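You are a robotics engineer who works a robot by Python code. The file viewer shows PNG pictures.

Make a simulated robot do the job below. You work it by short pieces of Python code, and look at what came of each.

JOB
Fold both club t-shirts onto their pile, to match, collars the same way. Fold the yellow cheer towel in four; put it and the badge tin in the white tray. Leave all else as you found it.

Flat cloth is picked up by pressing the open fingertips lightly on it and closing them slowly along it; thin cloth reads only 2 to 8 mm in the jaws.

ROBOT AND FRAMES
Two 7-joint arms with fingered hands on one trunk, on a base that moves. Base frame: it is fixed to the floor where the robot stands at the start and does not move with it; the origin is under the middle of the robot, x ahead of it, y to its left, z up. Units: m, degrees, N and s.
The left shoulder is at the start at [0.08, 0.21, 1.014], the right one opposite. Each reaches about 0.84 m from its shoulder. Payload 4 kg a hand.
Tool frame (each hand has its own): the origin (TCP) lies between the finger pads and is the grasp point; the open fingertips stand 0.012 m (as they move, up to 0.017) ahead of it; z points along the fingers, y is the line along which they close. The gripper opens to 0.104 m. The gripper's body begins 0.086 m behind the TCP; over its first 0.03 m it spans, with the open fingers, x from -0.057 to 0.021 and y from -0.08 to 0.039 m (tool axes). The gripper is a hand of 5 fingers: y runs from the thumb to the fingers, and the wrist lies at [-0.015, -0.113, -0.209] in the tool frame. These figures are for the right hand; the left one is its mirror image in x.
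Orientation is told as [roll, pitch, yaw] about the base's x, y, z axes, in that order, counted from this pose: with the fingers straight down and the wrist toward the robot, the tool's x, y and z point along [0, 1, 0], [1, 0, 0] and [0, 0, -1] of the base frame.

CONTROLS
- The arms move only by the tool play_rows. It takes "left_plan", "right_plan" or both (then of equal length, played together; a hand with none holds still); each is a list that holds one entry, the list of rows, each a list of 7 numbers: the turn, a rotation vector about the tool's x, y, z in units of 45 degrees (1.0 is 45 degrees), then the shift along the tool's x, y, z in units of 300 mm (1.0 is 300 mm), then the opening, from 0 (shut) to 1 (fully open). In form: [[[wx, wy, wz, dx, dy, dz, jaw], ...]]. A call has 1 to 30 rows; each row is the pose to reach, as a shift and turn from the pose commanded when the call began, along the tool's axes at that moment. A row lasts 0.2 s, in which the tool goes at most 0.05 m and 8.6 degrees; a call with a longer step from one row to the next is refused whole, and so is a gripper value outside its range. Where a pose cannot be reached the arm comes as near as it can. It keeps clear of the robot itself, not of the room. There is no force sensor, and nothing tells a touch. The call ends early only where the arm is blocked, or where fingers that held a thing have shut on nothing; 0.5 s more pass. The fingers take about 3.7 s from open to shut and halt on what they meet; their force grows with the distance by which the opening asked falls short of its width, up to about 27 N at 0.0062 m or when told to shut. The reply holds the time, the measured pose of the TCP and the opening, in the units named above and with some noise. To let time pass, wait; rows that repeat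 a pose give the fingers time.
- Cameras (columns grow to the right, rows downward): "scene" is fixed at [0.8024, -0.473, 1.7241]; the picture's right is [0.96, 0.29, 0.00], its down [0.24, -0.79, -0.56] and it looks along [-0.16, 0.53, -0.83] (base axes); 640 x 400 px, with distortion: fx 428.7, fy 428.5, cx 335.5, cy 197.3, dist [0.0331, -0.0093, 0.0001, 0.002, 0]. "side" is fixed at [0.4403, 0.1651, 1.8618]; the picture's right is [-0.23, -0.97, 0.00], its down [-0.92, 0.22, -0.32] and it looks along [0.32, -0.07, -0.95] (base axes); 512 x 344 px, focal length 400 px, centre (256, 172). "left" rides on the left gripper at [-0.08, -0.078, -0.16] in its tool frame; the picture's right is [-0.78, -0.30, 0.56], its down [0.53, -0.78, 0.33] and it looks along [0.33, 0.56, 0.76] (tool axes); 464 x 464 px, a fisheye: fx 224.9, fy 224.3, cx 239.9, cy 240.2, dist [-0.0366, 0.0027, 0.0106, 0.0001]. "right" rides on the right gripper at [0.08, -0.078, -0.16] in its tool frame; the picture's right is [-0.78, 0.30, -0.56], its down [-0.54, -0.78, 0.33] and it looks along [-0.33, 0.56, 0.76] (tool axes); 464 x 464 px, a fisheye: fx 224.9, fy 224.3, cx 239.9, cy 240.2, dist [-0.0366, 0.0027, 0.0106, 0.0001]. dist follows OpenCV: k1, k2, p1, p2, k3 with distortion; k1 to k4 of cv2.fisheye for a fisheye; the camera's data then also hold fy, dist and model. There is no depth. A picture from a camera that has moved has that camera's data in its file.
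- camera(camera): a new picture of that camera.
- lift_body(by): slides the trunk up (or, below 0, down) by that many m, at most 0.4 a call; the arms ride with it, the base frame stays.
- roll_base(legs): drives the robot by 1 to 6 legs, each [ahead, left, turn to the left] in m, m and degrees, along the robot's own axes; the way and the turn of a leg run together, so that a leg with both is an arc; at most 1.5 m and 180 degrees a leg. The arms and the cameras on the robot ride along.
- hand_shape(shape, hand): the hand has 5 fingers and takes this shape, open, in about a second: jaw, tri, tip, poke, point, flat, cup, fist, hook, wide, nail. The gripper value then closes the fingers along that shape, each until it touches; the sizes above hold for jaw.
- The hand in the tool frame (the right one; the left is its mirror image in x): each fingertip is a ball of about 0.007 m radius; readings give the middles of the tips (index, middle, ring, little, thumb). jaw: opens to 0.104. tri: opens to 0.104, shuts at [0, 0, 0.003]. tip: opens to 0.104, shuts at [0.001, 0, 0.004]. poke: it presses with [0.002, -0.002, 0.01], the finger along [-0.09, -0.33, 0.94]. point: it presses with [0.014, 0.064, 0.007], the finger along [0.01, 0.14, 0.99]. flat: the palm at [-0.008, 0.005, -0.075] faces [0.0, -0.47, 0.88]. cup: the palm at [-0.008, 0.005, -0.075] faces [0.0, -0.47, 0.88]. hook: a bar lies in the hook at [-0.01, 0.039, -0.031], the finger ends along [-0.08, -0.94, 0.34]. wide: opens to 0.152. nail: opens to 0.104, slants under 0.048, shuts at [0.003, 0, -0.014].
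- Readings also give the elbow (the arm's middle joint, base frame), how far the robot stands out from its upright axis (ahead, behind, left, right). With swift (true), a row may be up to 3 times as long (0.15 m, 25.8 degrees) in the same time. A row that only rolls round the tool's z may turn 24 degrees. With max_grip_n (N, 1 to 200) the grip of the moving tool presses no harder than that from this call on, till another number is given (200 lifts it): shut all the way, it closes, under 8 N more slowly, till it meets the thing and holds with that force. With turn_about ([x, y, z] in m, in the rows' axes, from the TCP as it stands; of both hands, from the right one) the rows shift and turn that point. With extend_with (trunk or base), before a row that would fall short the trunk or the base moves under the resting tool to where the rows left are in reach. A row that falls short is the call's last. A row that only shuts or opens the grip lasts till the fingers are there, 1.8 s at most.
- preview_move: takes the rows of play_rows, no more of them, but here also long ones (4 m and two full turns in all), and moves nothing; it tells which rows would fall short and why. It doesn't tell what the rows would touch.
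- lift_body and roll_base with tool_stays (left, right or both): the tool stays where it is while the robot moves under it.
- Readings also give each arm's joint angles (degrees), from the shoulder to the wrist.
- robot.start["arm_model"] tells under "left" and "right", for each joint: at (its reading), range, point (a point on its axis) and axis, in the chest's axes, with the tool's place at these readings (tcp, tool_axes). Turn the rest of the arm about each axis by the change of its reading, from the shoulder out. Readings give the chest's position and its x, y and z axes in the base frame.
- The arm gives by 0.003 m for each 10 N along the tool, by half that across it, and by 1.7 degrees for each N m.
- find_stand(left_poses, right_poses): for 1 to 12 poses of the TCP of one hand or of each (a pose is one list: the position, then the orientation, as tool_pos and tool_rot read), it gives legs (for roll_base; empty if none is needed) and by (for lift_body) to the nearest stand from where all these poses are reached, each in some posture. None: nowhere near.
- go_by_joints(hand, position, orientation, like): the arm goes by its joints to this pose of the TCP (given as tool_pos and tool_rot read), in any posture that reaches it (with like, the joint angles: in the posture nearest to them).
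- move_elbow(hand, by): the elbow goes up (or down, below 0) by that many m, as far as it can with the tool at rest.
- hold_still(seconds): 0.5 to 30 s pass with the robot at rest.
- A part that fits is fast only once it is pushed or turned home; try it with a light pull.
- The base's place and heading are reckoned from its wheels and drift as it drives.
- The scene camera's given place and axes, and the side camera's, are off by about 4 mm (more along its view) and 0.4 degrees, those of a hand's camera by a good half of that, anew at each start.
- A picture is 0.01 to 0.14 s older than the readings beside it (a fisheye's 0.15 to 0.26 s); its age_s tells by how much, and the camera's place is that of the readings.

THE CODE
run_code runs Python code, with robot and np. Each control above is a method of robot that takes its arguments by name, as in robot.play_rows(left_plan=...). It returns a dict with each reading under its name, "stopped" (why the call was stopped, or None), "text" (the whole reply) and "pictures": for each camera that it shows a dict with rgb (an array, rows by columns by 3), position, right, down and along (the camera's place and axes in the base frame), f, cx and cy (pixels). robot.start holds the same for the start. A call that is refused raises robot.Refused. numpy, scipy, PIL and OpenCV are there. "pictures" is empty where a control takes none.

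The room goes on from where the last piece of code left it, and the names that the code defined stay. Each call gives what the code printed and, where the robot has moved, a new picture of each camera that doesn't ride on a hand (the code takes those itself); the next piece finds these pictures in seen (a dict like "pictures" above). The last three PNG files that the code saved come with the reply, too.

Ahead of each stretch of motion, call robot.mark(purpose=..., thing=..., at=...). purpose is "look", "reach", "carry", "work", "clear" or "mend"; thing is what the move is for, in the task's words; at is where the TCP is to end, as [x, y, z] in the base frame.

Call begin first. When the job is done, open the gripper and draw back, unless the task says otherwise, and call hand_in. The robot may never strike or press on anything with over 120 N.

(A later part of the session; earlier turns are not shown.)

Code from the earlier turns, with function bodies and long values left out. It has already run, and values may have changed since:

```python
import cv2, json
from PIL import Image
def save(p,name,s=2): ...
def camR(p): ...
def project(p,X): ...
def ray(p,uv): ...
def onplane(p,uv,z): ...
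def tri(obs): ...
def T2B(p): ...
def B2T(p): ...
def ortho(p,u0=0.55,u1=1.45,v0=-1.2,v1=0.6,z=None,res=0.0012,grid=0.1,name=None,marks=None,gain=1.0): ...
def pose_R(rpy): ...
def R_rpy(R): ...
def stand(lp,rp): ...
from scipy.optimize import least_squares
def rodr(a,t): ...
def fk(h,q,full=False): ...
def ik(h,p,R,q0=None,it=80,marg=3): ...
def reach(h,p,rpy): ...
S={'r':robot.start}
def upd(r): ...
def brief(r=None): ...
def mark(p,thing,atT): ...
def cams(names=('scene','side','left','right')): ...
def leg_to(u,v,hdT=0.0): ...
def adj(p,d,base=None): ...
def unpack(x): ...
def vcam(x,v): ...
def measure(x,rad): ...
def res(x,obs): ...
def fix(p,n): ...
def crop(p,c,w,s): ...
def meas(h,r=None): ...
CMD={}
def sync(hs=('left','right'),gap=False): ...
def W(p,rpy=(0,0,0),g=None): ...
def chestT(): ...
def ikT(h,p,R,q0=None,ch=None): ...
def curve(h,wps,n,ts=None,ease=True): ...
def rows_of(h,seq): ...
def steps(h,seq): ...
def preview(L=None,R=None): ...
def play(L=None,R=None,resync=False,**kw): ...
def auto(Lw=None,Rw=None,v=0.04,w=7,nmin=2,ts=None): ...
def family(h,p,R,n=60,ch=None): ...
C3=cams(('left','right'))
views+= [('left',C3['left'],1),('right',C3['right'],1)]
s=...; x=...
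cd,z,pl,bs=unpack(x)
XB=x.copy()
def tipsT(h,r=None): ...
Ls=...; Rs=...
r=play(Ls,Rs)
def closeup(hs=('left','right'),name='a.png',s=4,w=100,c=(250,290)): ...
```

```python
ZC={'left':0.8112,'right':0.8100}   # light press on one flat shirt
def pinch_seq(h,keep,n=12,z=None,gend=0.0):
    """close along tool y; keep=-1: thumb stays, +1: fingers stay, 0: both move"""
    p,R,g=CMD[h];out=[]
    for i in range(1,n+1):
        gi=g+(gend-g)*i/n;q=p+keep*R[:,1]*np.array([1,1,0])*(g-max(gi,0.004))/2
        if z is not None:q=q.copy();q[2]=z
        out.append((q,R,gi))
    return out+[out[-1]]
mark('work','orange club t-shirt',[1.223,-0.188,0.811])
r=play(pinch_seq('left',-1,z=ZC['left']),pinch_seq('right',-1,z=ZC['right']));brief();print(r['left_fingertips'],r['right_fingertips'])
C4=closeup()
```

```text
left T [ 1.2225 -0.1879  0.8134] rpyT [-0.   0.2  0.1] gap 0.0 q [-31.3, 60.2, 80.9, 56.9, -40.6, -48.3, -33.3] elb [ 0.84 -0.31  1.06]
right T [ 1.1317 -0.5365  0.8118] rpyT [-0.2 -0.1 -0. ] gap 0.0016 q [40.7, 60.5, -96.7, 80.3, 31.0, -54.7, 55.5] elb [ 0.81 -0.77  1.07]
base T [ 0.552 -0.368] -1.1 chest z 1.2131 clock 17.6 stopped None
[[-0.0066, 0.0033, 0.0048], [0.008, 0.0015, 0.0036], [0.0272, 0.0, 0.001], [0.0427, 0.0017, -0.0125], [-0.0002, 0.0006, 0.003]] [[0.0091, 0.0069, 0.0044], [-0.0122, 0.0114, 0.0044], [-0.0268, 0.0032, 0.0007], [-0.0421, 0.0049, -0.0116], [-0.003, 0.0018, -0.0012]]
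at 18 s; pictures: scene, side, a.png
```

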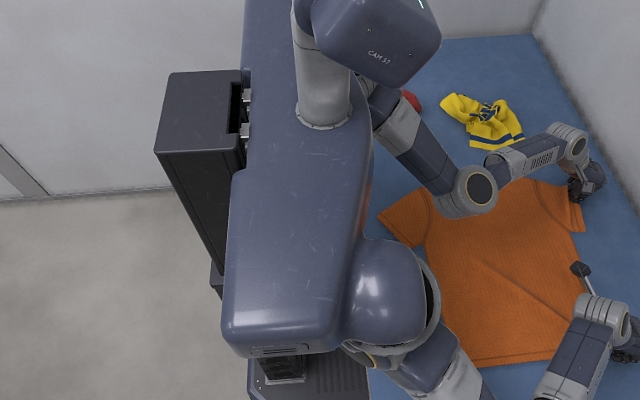

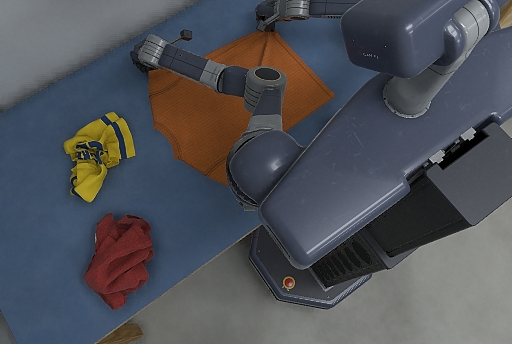

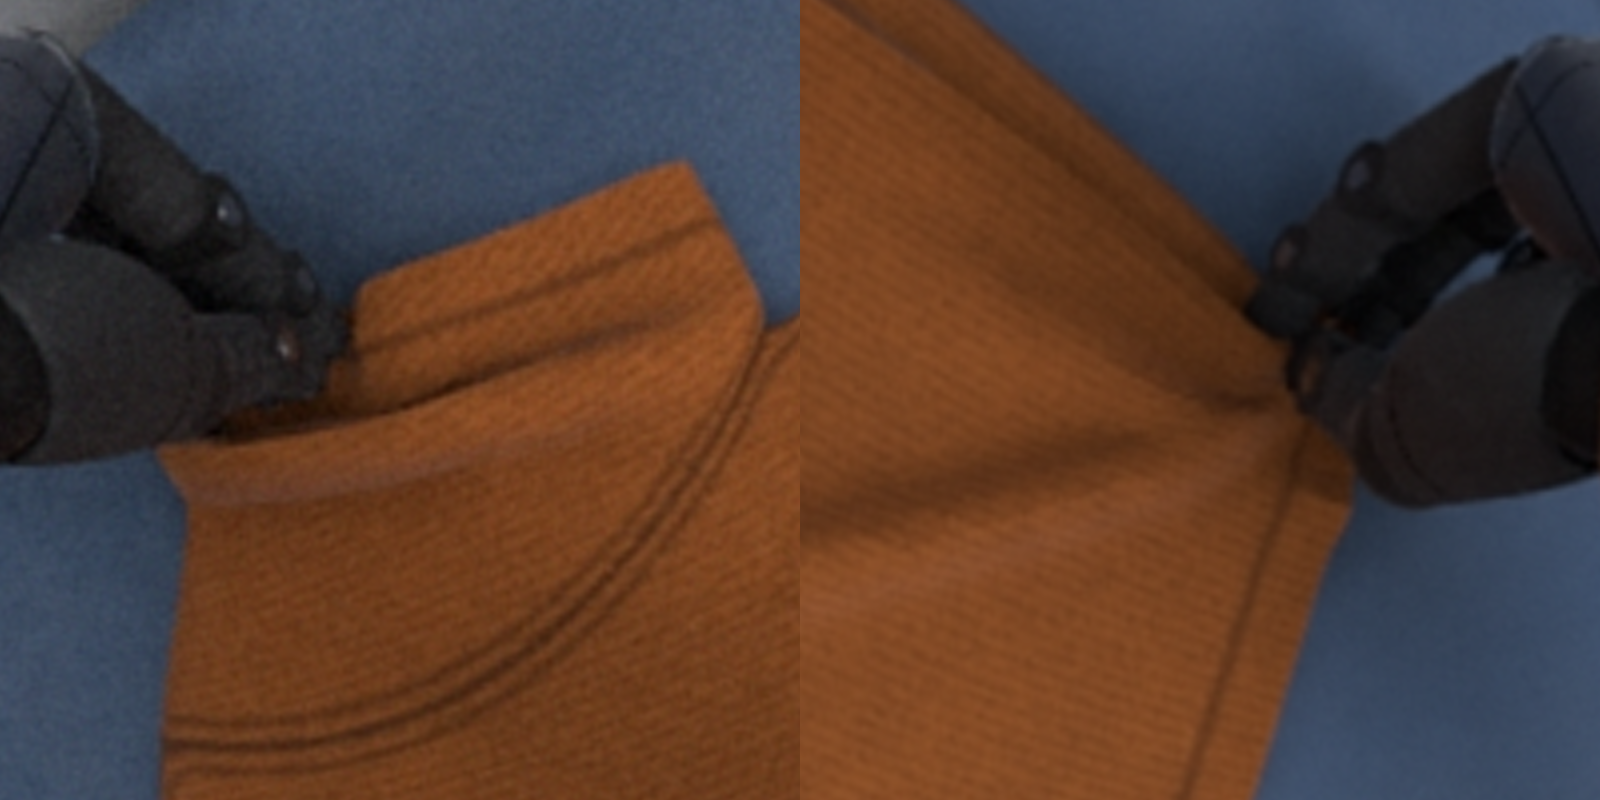

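```python
mark('mend','orange club t-shirt',[1.215,-0.19,0.84])
pR=CMD['right'][0]
Ls,Rs=auto([W([1.222,-0.188,0.826],g=0.006),W([1.215,-0.19,0.84],g=0.06)],[W(pR+[-0.002,0,0.012]),W(pR+[-0.006,0,0.025])],v=0.02,nmin=10,ts=[0.25,1])
r=play(Ls,Rs);brief();print(r['left_fingertips'],r['right_fingertips'])
C4=closeup()
def plan(C,h,c,half=0.15,z=None,res=0.0005,name=None,marks=None,grid=0.05):
    return ortho(fix(C[h],h),u0=c[0]-half,u1=c[0]+half,v0=c[1]-half,v1=c[1]+half,z=0.801 if z is None else z,res=res,grid=grid,marks=marks,name=name)
Image.fromarray(np.hstack([plan(C4,'left',(1.18,-0.22),marks=tipsT('left')),plan(C4,'right',(1.1,-0.48),marks=tipsT('right'))])).save('b.png')
```

```text
left T [ 1.2141 -0.1892  0.8407] rpyT [ 0.   0.3 -0. ] gap 0.0589 q [-34.2, 61.4, 80.2, 63.1, -40.5, -53.1, -34.1] elb [ 0.84 -0.32  1.07]
right T [ 1.1258 -0.5358  0.8349] rpyT [-0.1  0.1  0.1] gap 0.0008 q [42.0, 62.7, -96.1, 84.6, 32.8, -58.0, 55.7] elb [ 0.81 -0.77  1.08]
base T [ 0.552 -0.368] -1.1 chest z 1.2135 clock 21.0 stopped None
[[-0.0058, 0.0372, 0.0036], [0.0117, 0.0371, 0.0039], [0.028, 0.0369, 0.0006], [0.0424, 0.0402, -0.012], [0.0001, -0.038, 0.0032]] [[0.009, 0.0047, 0.0032], [-0.012, 0.0124, 0.0046], [-0.0273, 0.0023, 0.0007], [-0.0421, 0.0049, -0.0116], [-0.0042, 0.0022, -0.001]]
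at 21 s; pictures: scene, side, a.png, b.png
```

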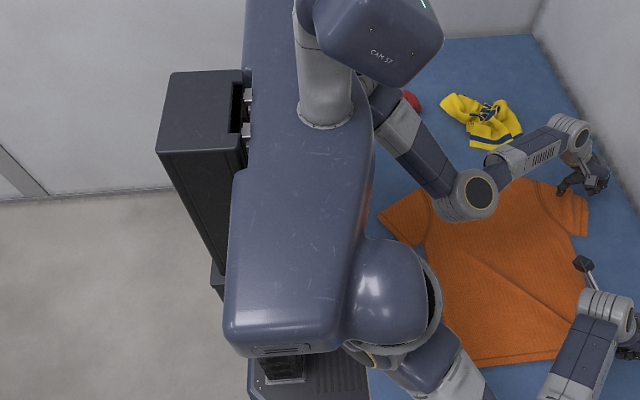

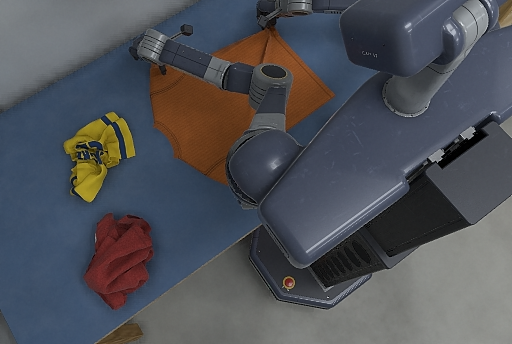

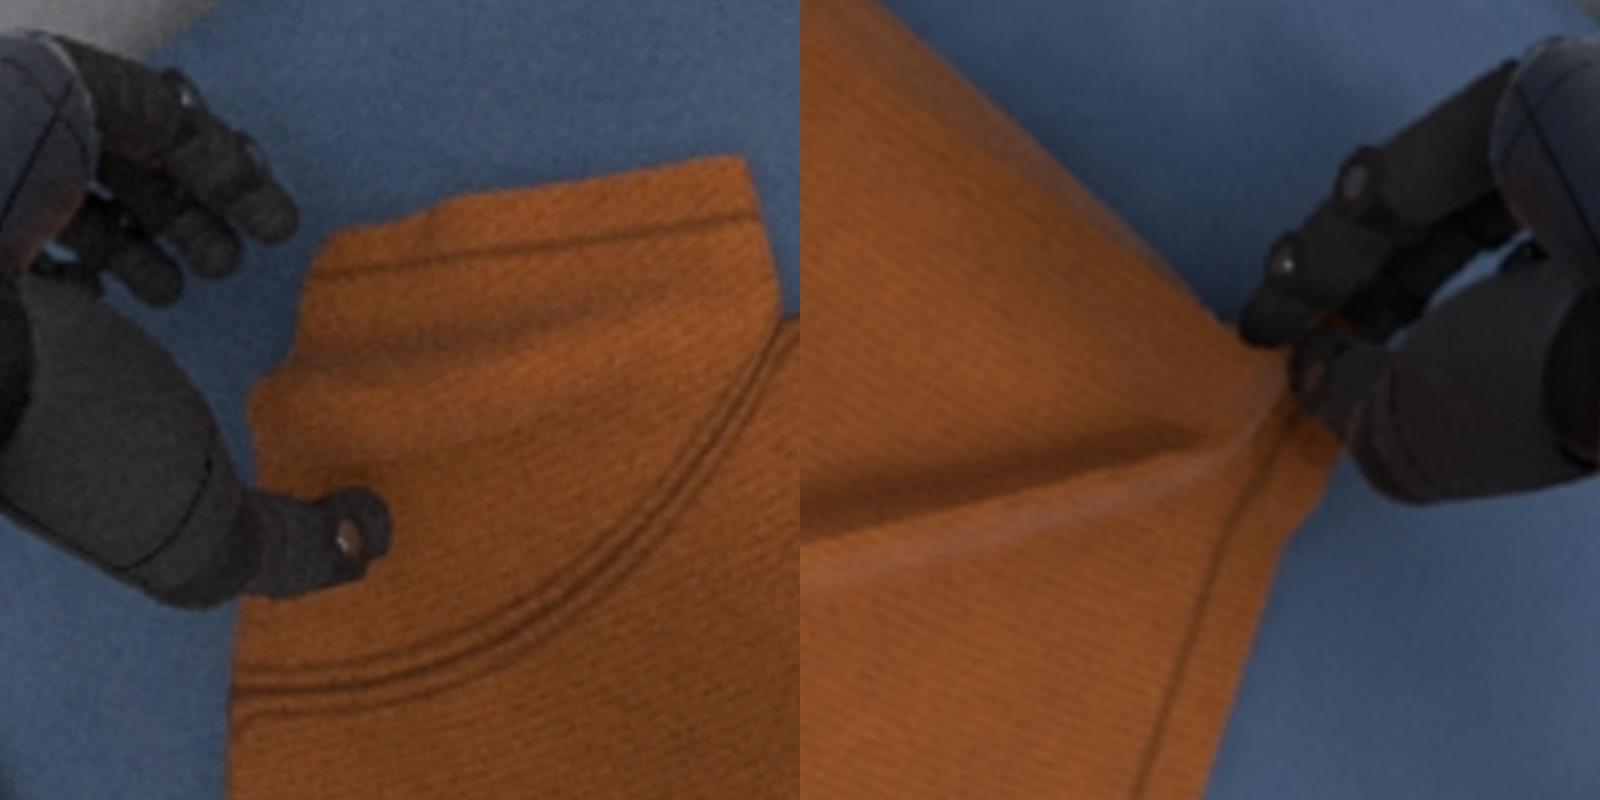

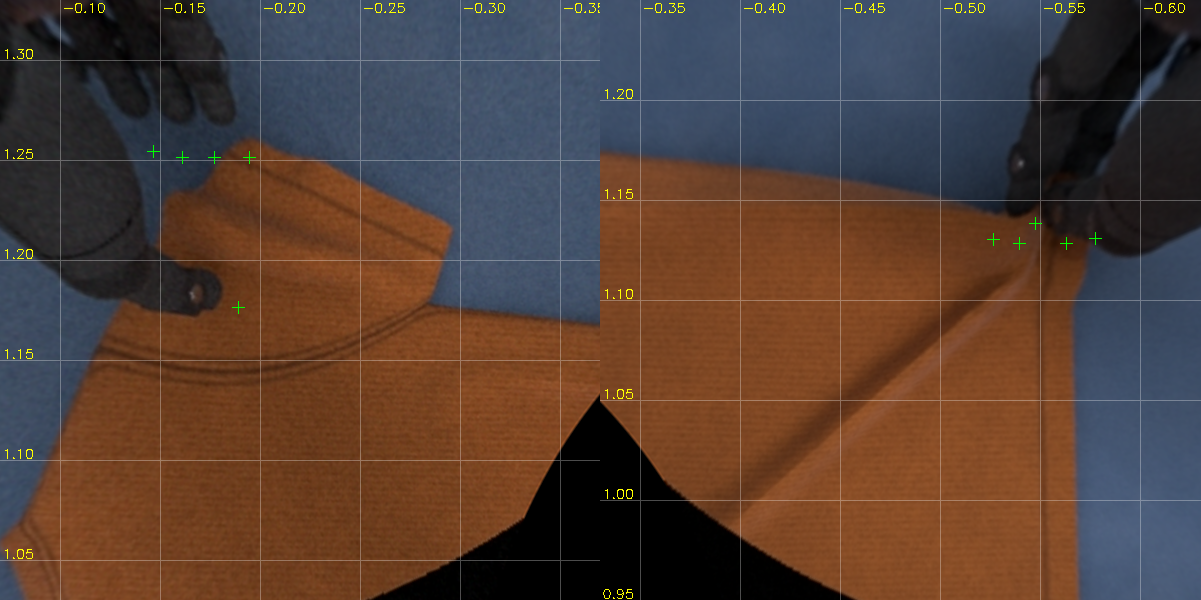

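```python
mark('mend','orange club t-shirt',[1.2,-0.202,0.811])
Ls,_=auto([W([1.209,-0.202,0.822],(0,-0.9,0)),W([1.209,-0.202,0.8108],(0,-0.9,0))],None,v=0.02,nmin=5,ts=[0.6,1])
old=CMD['left'];CMD['left']=Ls[-1];Ls=Ls+pinch_seq('left',-0.6,n=14);CMD['left']=old
r=play(Ls,None);brief();print(r['left_fingertips'],r['right_fingertips'])
C4=closeup()
```

```text
left T [ 1.1908 -0.2015  0.8133] rpyT [-0.  -0.9 -0. ] gap 0.0097 q [-39.9, 56.8, 83.5, 67.4, -35.7, -50.0, -35.7] elb [ 0.81 -0.33  1.05]
right T [ 1.1254 -0.536   0.8351] rpyT [-0.1  0.   0.1] gap 0.0008 q [41.9, 62.7, -96.0, 84.5, 32.9, -57.9, 55.7] elb [ 0.81 -0.77  1.08]
base T [ 0.552 -0.368] -1.1 chest z 1.2135 clock 25.8 stopped None
[[-0.0064, 0.0163, 0.0047], [0.0107, 0.0128, 0.003], [0.0276, 0.0087, 0.0001], [0.0423, 0.0108, -0.012], [-0.0017, 0.001, -0.0003]] [[0.009, 0.0047, 0.0032], [-0.012, 0.0124, 0.0046], [-0.0273, 0.0023, 0.0007], [-0.0421, 0.0049, -0.0116], [-0.0042, 0.0022, -0.001]]
at 26 s; pictures: scene, side, a.png
```

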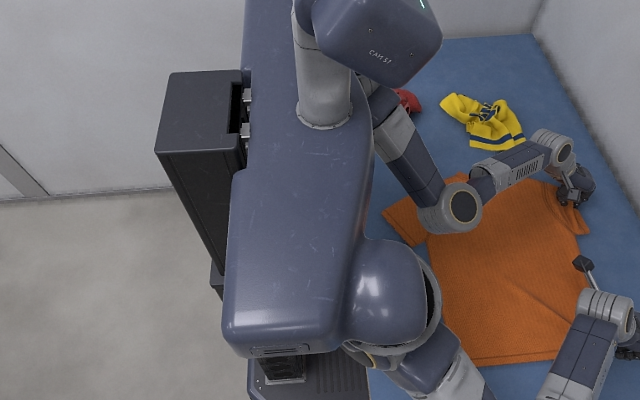

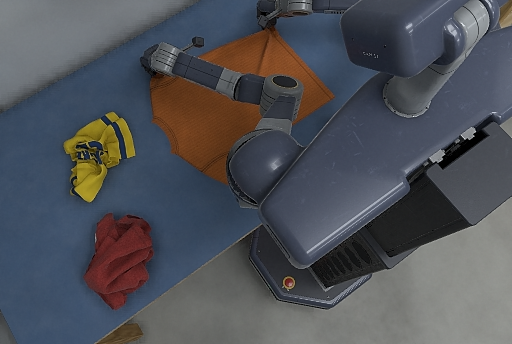

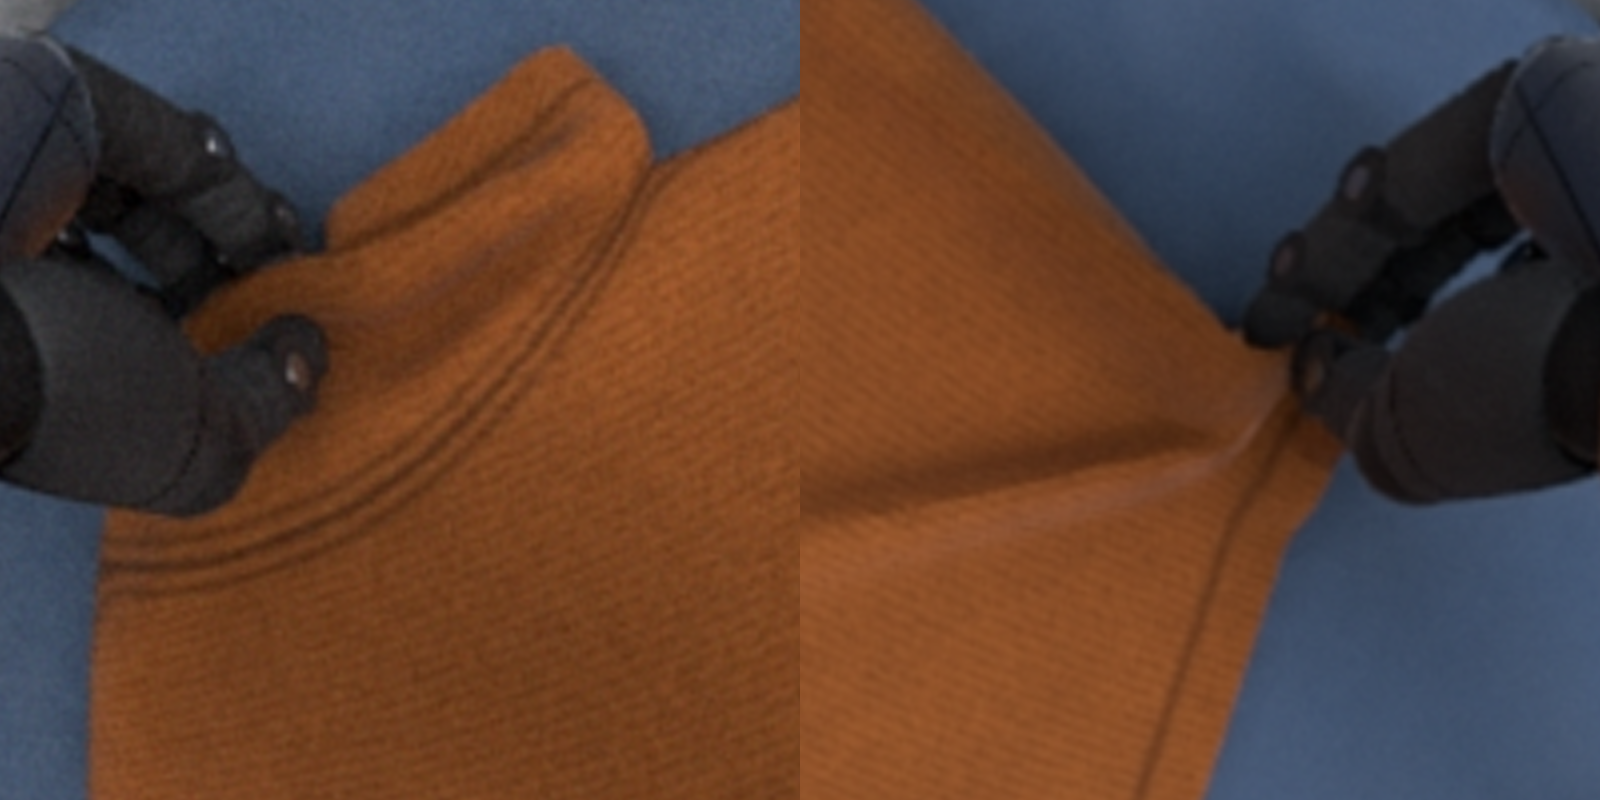

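```python
def fixed_plans(u0=0.65,u1=1.35,v0=-0.68,v1=0.05,res=0.001,z=0.801,name='a.png',C=None,marks=None,grid=0.05,names=('side','scene')):
    C=C or cams(names)
    Image.fromarray(np.hstack([ortho(fix(C[n],n),u0=u0,u1=u1,v0=v0,v1=v1,z=z,res=res,grid=grid,marks=marks,gain=1.2) for n in names])).save(name);return C
fixed_plans();fixed_plans(name='b.png',names=('left','right'))
```

```text
at 26 s; pictures: a.png, b.png
```

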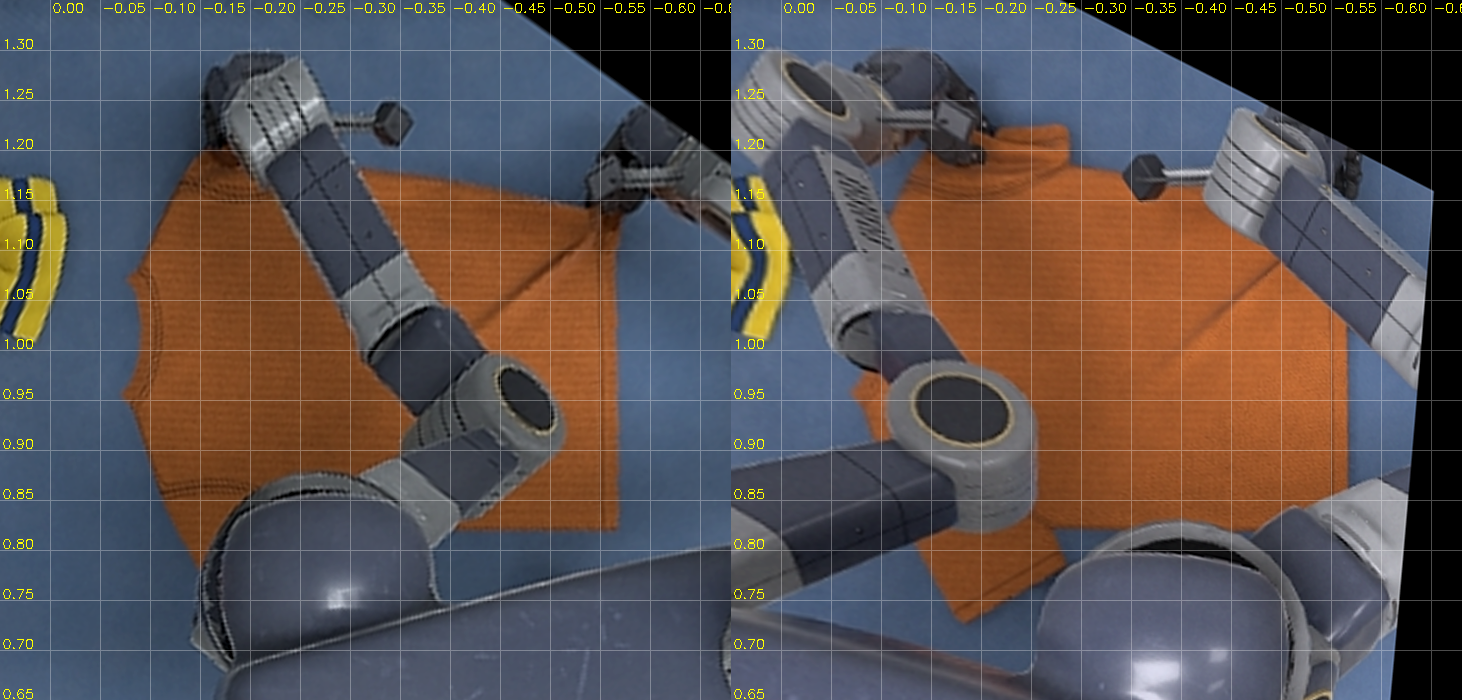

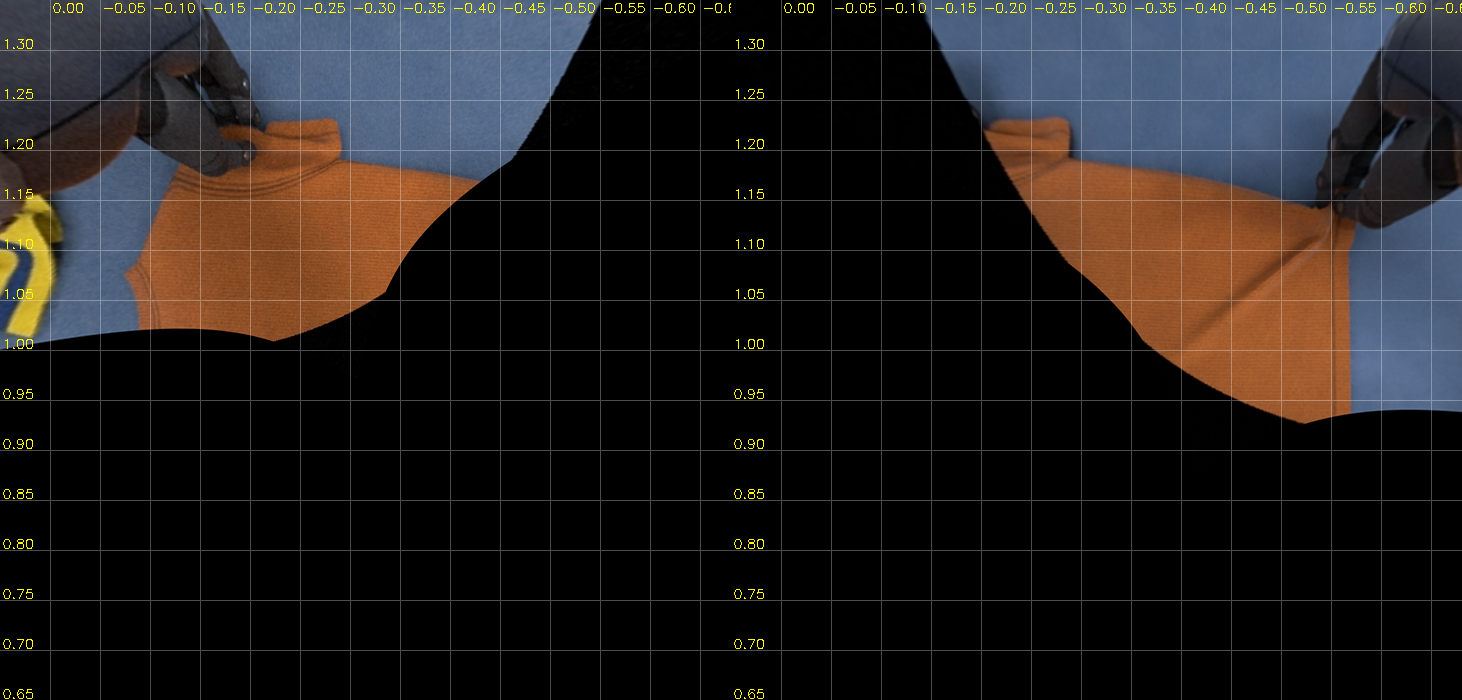

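```python
mark('work','orange club t-shirt',[1.025,-0.2,0.83])
Ls,Rs=auto([W([1.16,-0.2,0.86],(0,-8,0)),W([1.105,-0.198,0.888],(0,-18,0)),W([1.06,-0.198,0.865],(0,-28,0)),W([1.028,-0.198,0.833],(0,-35,0))],
           [W([1.112,-0.538,0.846],(0,-8,0)),W([1.09,-0.54,0.853],(0,-18,0)),W([1.068,-0.541,0.843],(0,-28,0)),W([1.052,-0.542,0.829],(0,-35,0))],v=0.022,nmin=14,ts=[.27,.54,.78,1])
print(len(Ls),preview(Ls,Rs)[:200])
r=play(Ls,Rs);brief()
C4=closeup(w=130,s=3);fixed_plans(name='b.png');fixed_plans(name='c.png',names=('left','right'));
```

```text
14 every row is in reach
left fingertips at the last pose, as now bent (base frame): [[1.041, 0.211, 0.84], [1.031, 0.226, 0.839], [1.021, 0.239, 0.839], [1.01, 0.251, 0.85], [1.025, 0.21, 0.836]]
right 
left T [ 1.0268 -0.198   0.834 ] rpyT [ -0.1 -34.9   0.3] gap 0.0057 q [-106.6, 38.9, 137.5, 106.9, 49.9, -30.2, -83.8] elb [ 0.56 -0.34  0.99]
right T [ 1.0528 -0.5422  0.8285] rpyT [ -0.1 -35.    0.1] gap 0.0011 q [81.9, 38.7, -128.7, 101.5, -47.6, -44.0, 90.3] elb [ 0.64 -0.77  0.99]
base T [ 0.552 -0.368] -1.1 chest z 1.2127 clock 29.1 stopped None
at 31 s; pictures: scene, side, a.png, b.png, c.png
```

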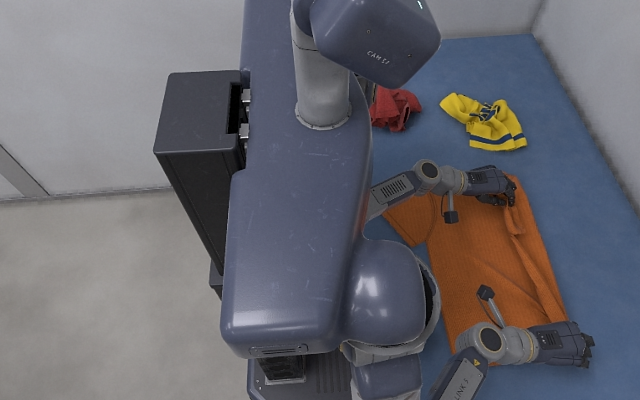

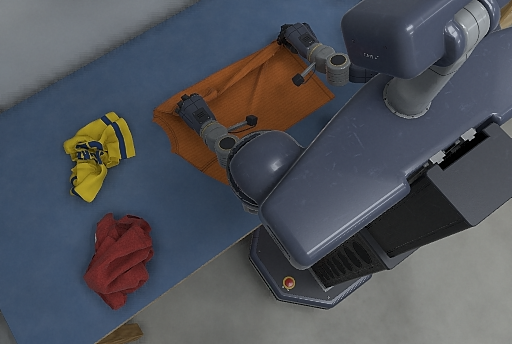

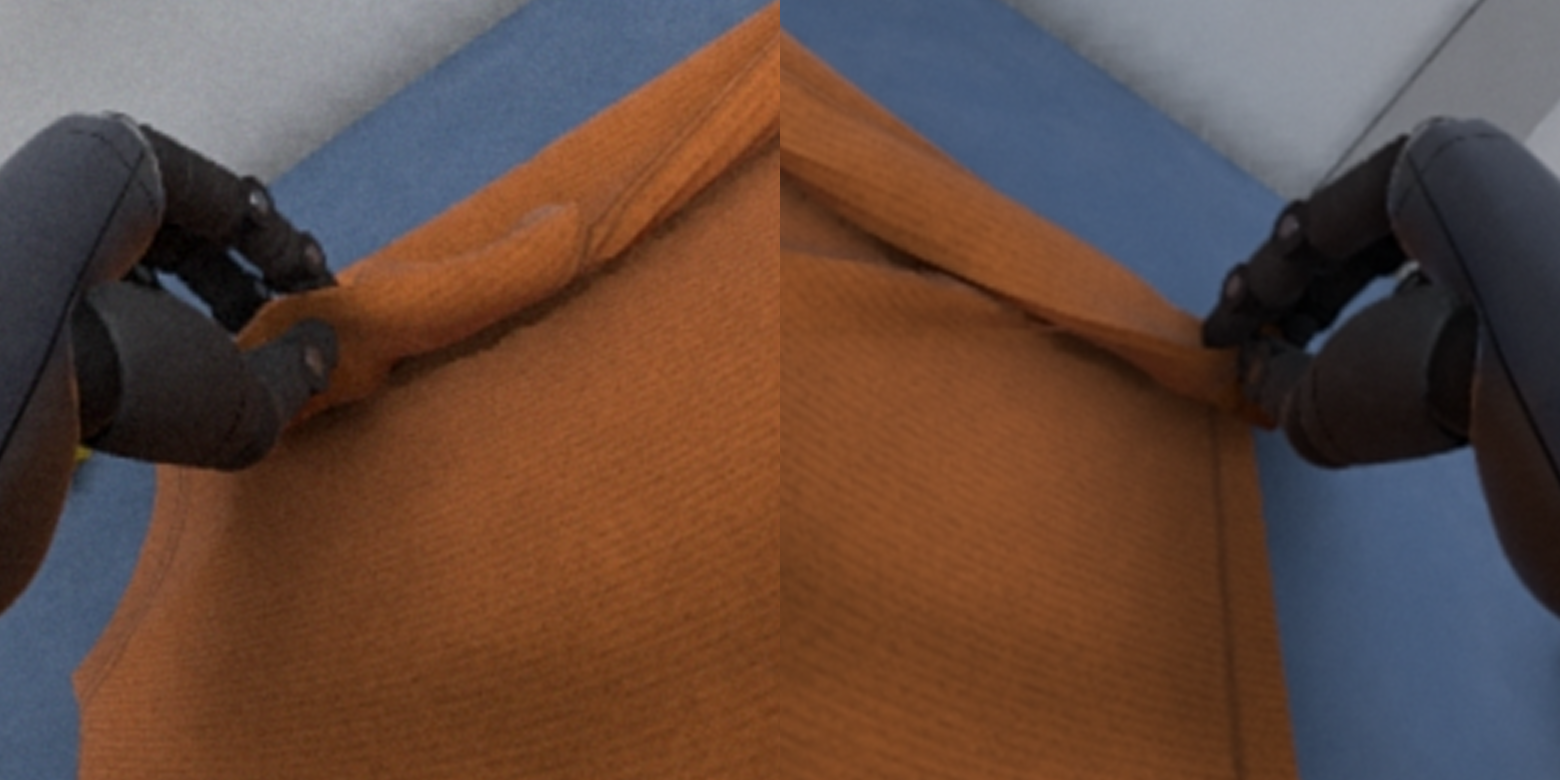

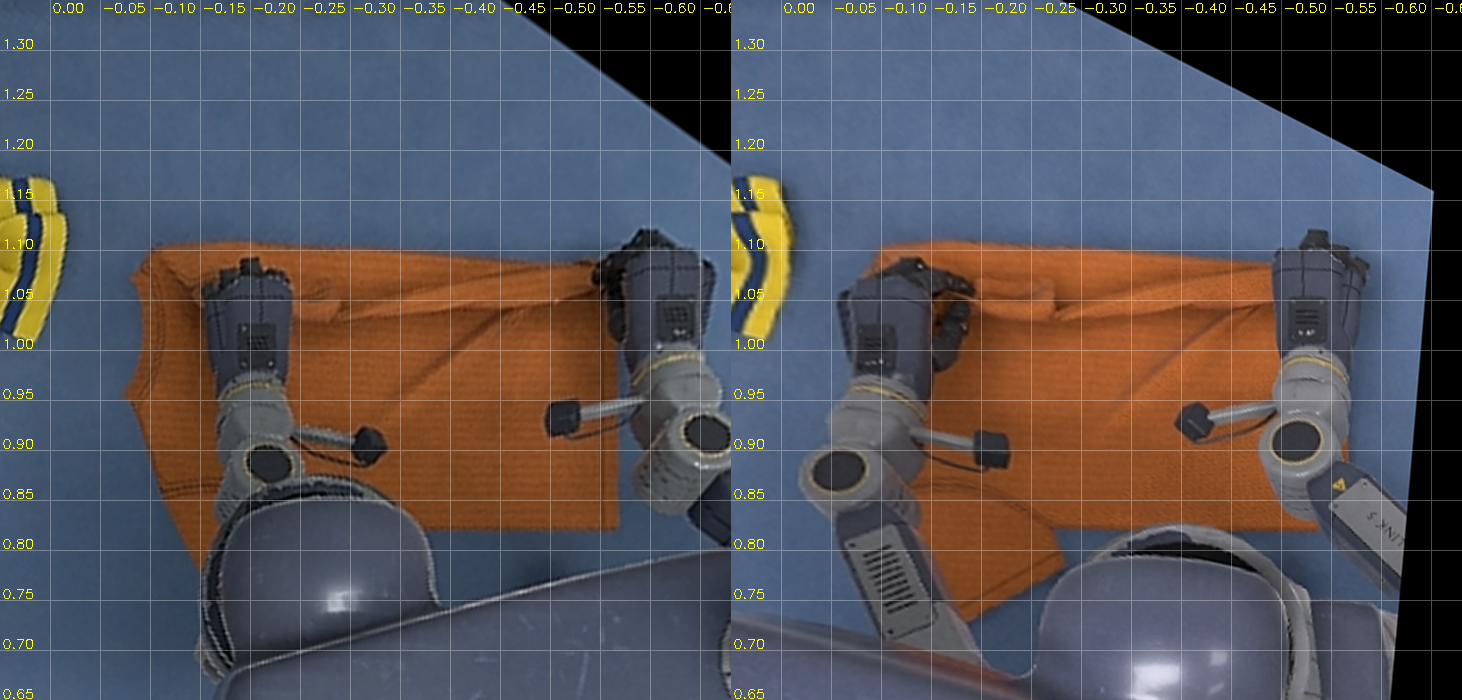

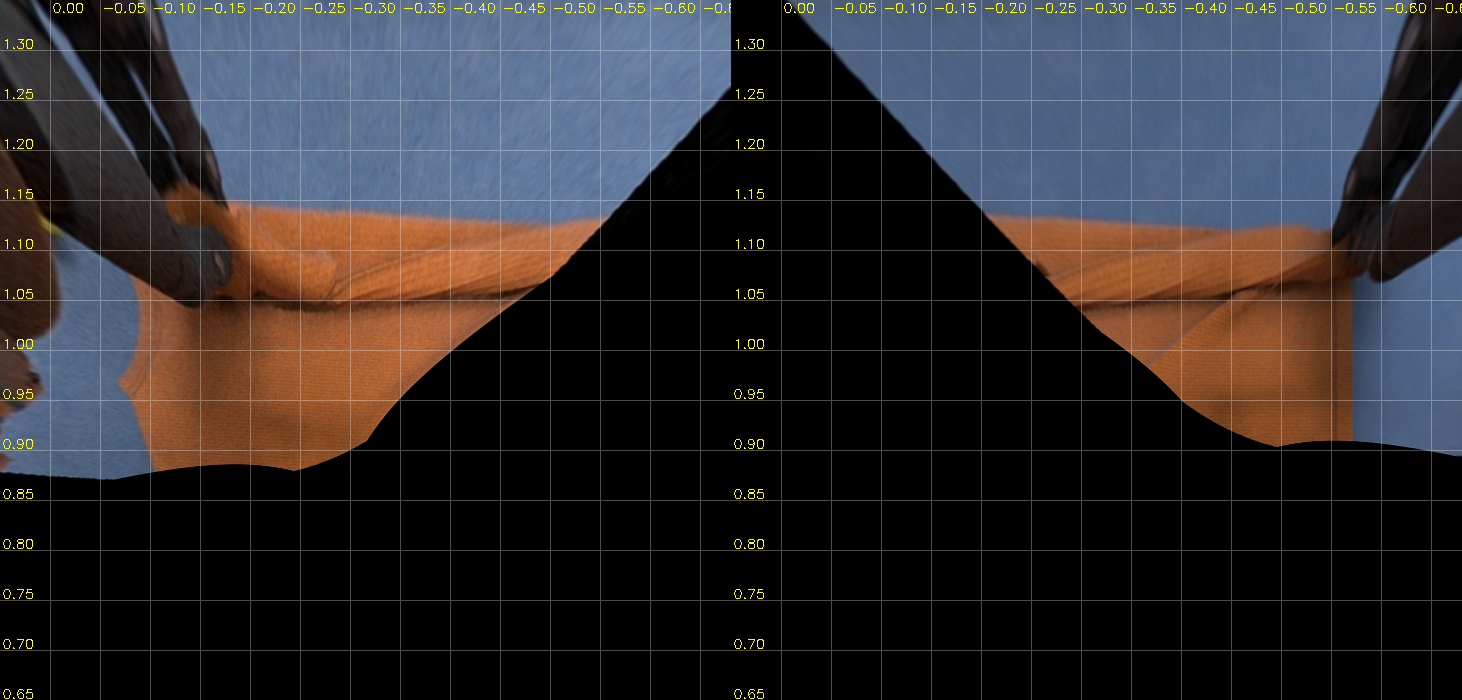

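```python
mark('clear','orange club t-shirt',[1.0,-0.198,0.83])
Ls,Rs=auto([W([1.03,-0.198,0.831],(0,-32,0),0.0),W([1.022,-0.198,0.831],(0,-25,0),0.022),W([1.005,-0.198,0.829],(0,-5,0),0.05)],
           [W([1.066,-0.542,0.825],(0,-32,0),0.0),W([1.06,-0.542,0.827],(0,-25,0),0.022),W([1.043,-0.542,0.827],(0,-5,0),0.05)],v=0.022,nmin=13,ts=[.25,.6,1])
r=play(Ls,Rs);brief()
C4=closeup(w=130,s=3);fixed_plans(name='b.png');
```

```text
left T [ 1.0033 -0.1977  0.8307] rpyT [-0.3 -4.8  0.3] gap 0.0489 q [-72.3, 62.5, 118.9, 112.9, -13.5, -55.2, -67.1] elb [ 0.7  -0.42  1.08]
right T [ 1.0437 -0.542   0.827 ] rpyT [ 0.  -5.3 -0.1] gap 0.0483 q [59.2, 53.9, -107.4, 104.0, 13.7, -61.0, 63.0] elb [ 0.73 -0.8   1.04]
base T [ 0.552 -0.368] -1.1 chest z 1.2126 clock 33.6 stopped None
at 34 s; pictures: scene, side, a.png, b.png
```

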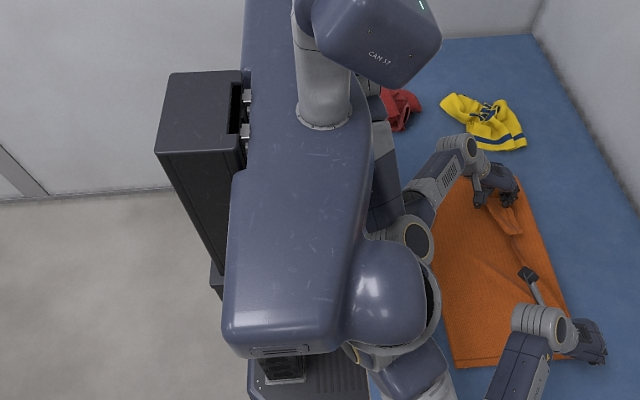

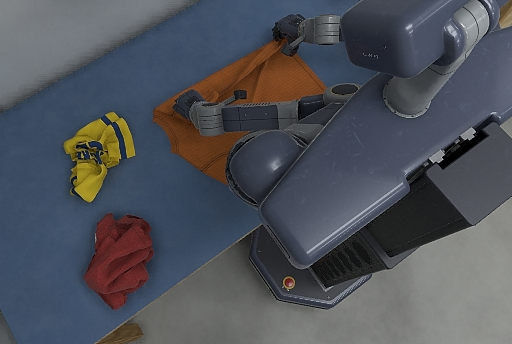

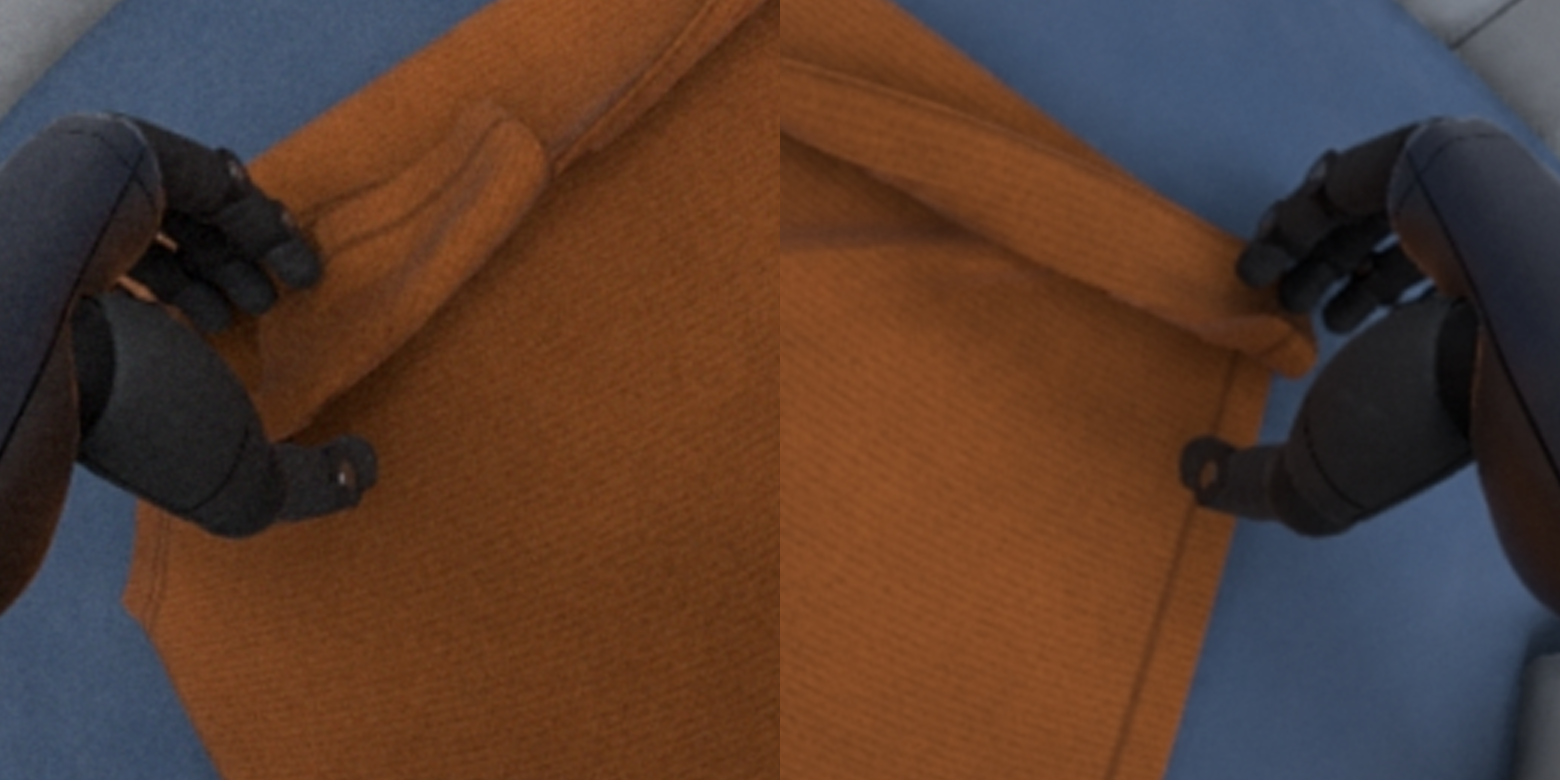

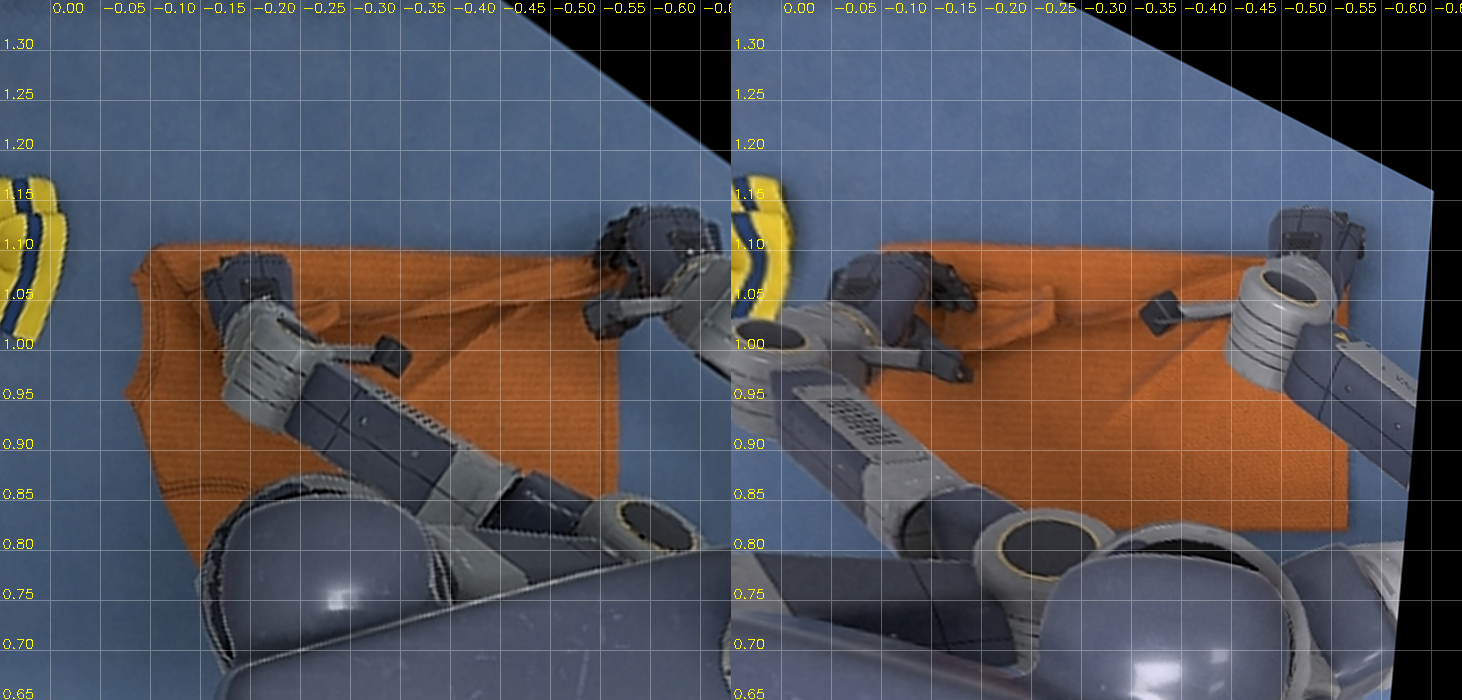

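```python
mark('work','orange club t-shirt',[0.92,-0.2,0.87])
Ls,Rs=auto([W([1.005,-0.205,0.8225],(0,5,0),0.05),W([0.965,-0.2,0.8205],(0,5,0)),W([0.925,-0.195,0.822],(0,5,0)),W([0.905,-0.195,0.87],(0,0,0),0.06)],
           [W([1.045,-0.535,0.8225],(0,5,0),0.05),W([1.015,-0.535,0.8205],(0,5,0)),W([0.98,-0.535,0.822],(0,5,0)),W([0.95,-0.535,0.87],(0,0,0),0.06)],v=0.025,nmin=12,ts=[.2,.45,.7,1])
print(preview(Ls,Rs)[:100])
r=play(Ls,Rs,resync=True);brief()
C4=closeup(w=170,s=2.3);fixed_plans(name='b.png');
```

```text
every row is in reach
left fingertips at the last pose, as now bent (base frame): [[0.941, 0.174, 0.
left T [ 0.9033 -0.1946  0.8714] rpyT [-0.2  0.2  0.1] gap 0.0602 q [-83.1, 69.1, 126.2, 132.9, -15.0, -64.5, -69.8] elb [ 0.65 -0.44  1.12]
right T [ 0.9499 -0.5353  0.8695] rpyT [ 0.  -0.1 -0.2] gap 0.0594 q [66.8, 57.3, -112.8, 123.9, 17.2, -75.2, 66.4] elb [ 0.71 -0.82  1.06]
base T [ 0.552 -0.368] -1.1 chest z 1.2128 clock 36.5 stopped None
at 37 s; pictures: scene, side, a.png, b.png
```

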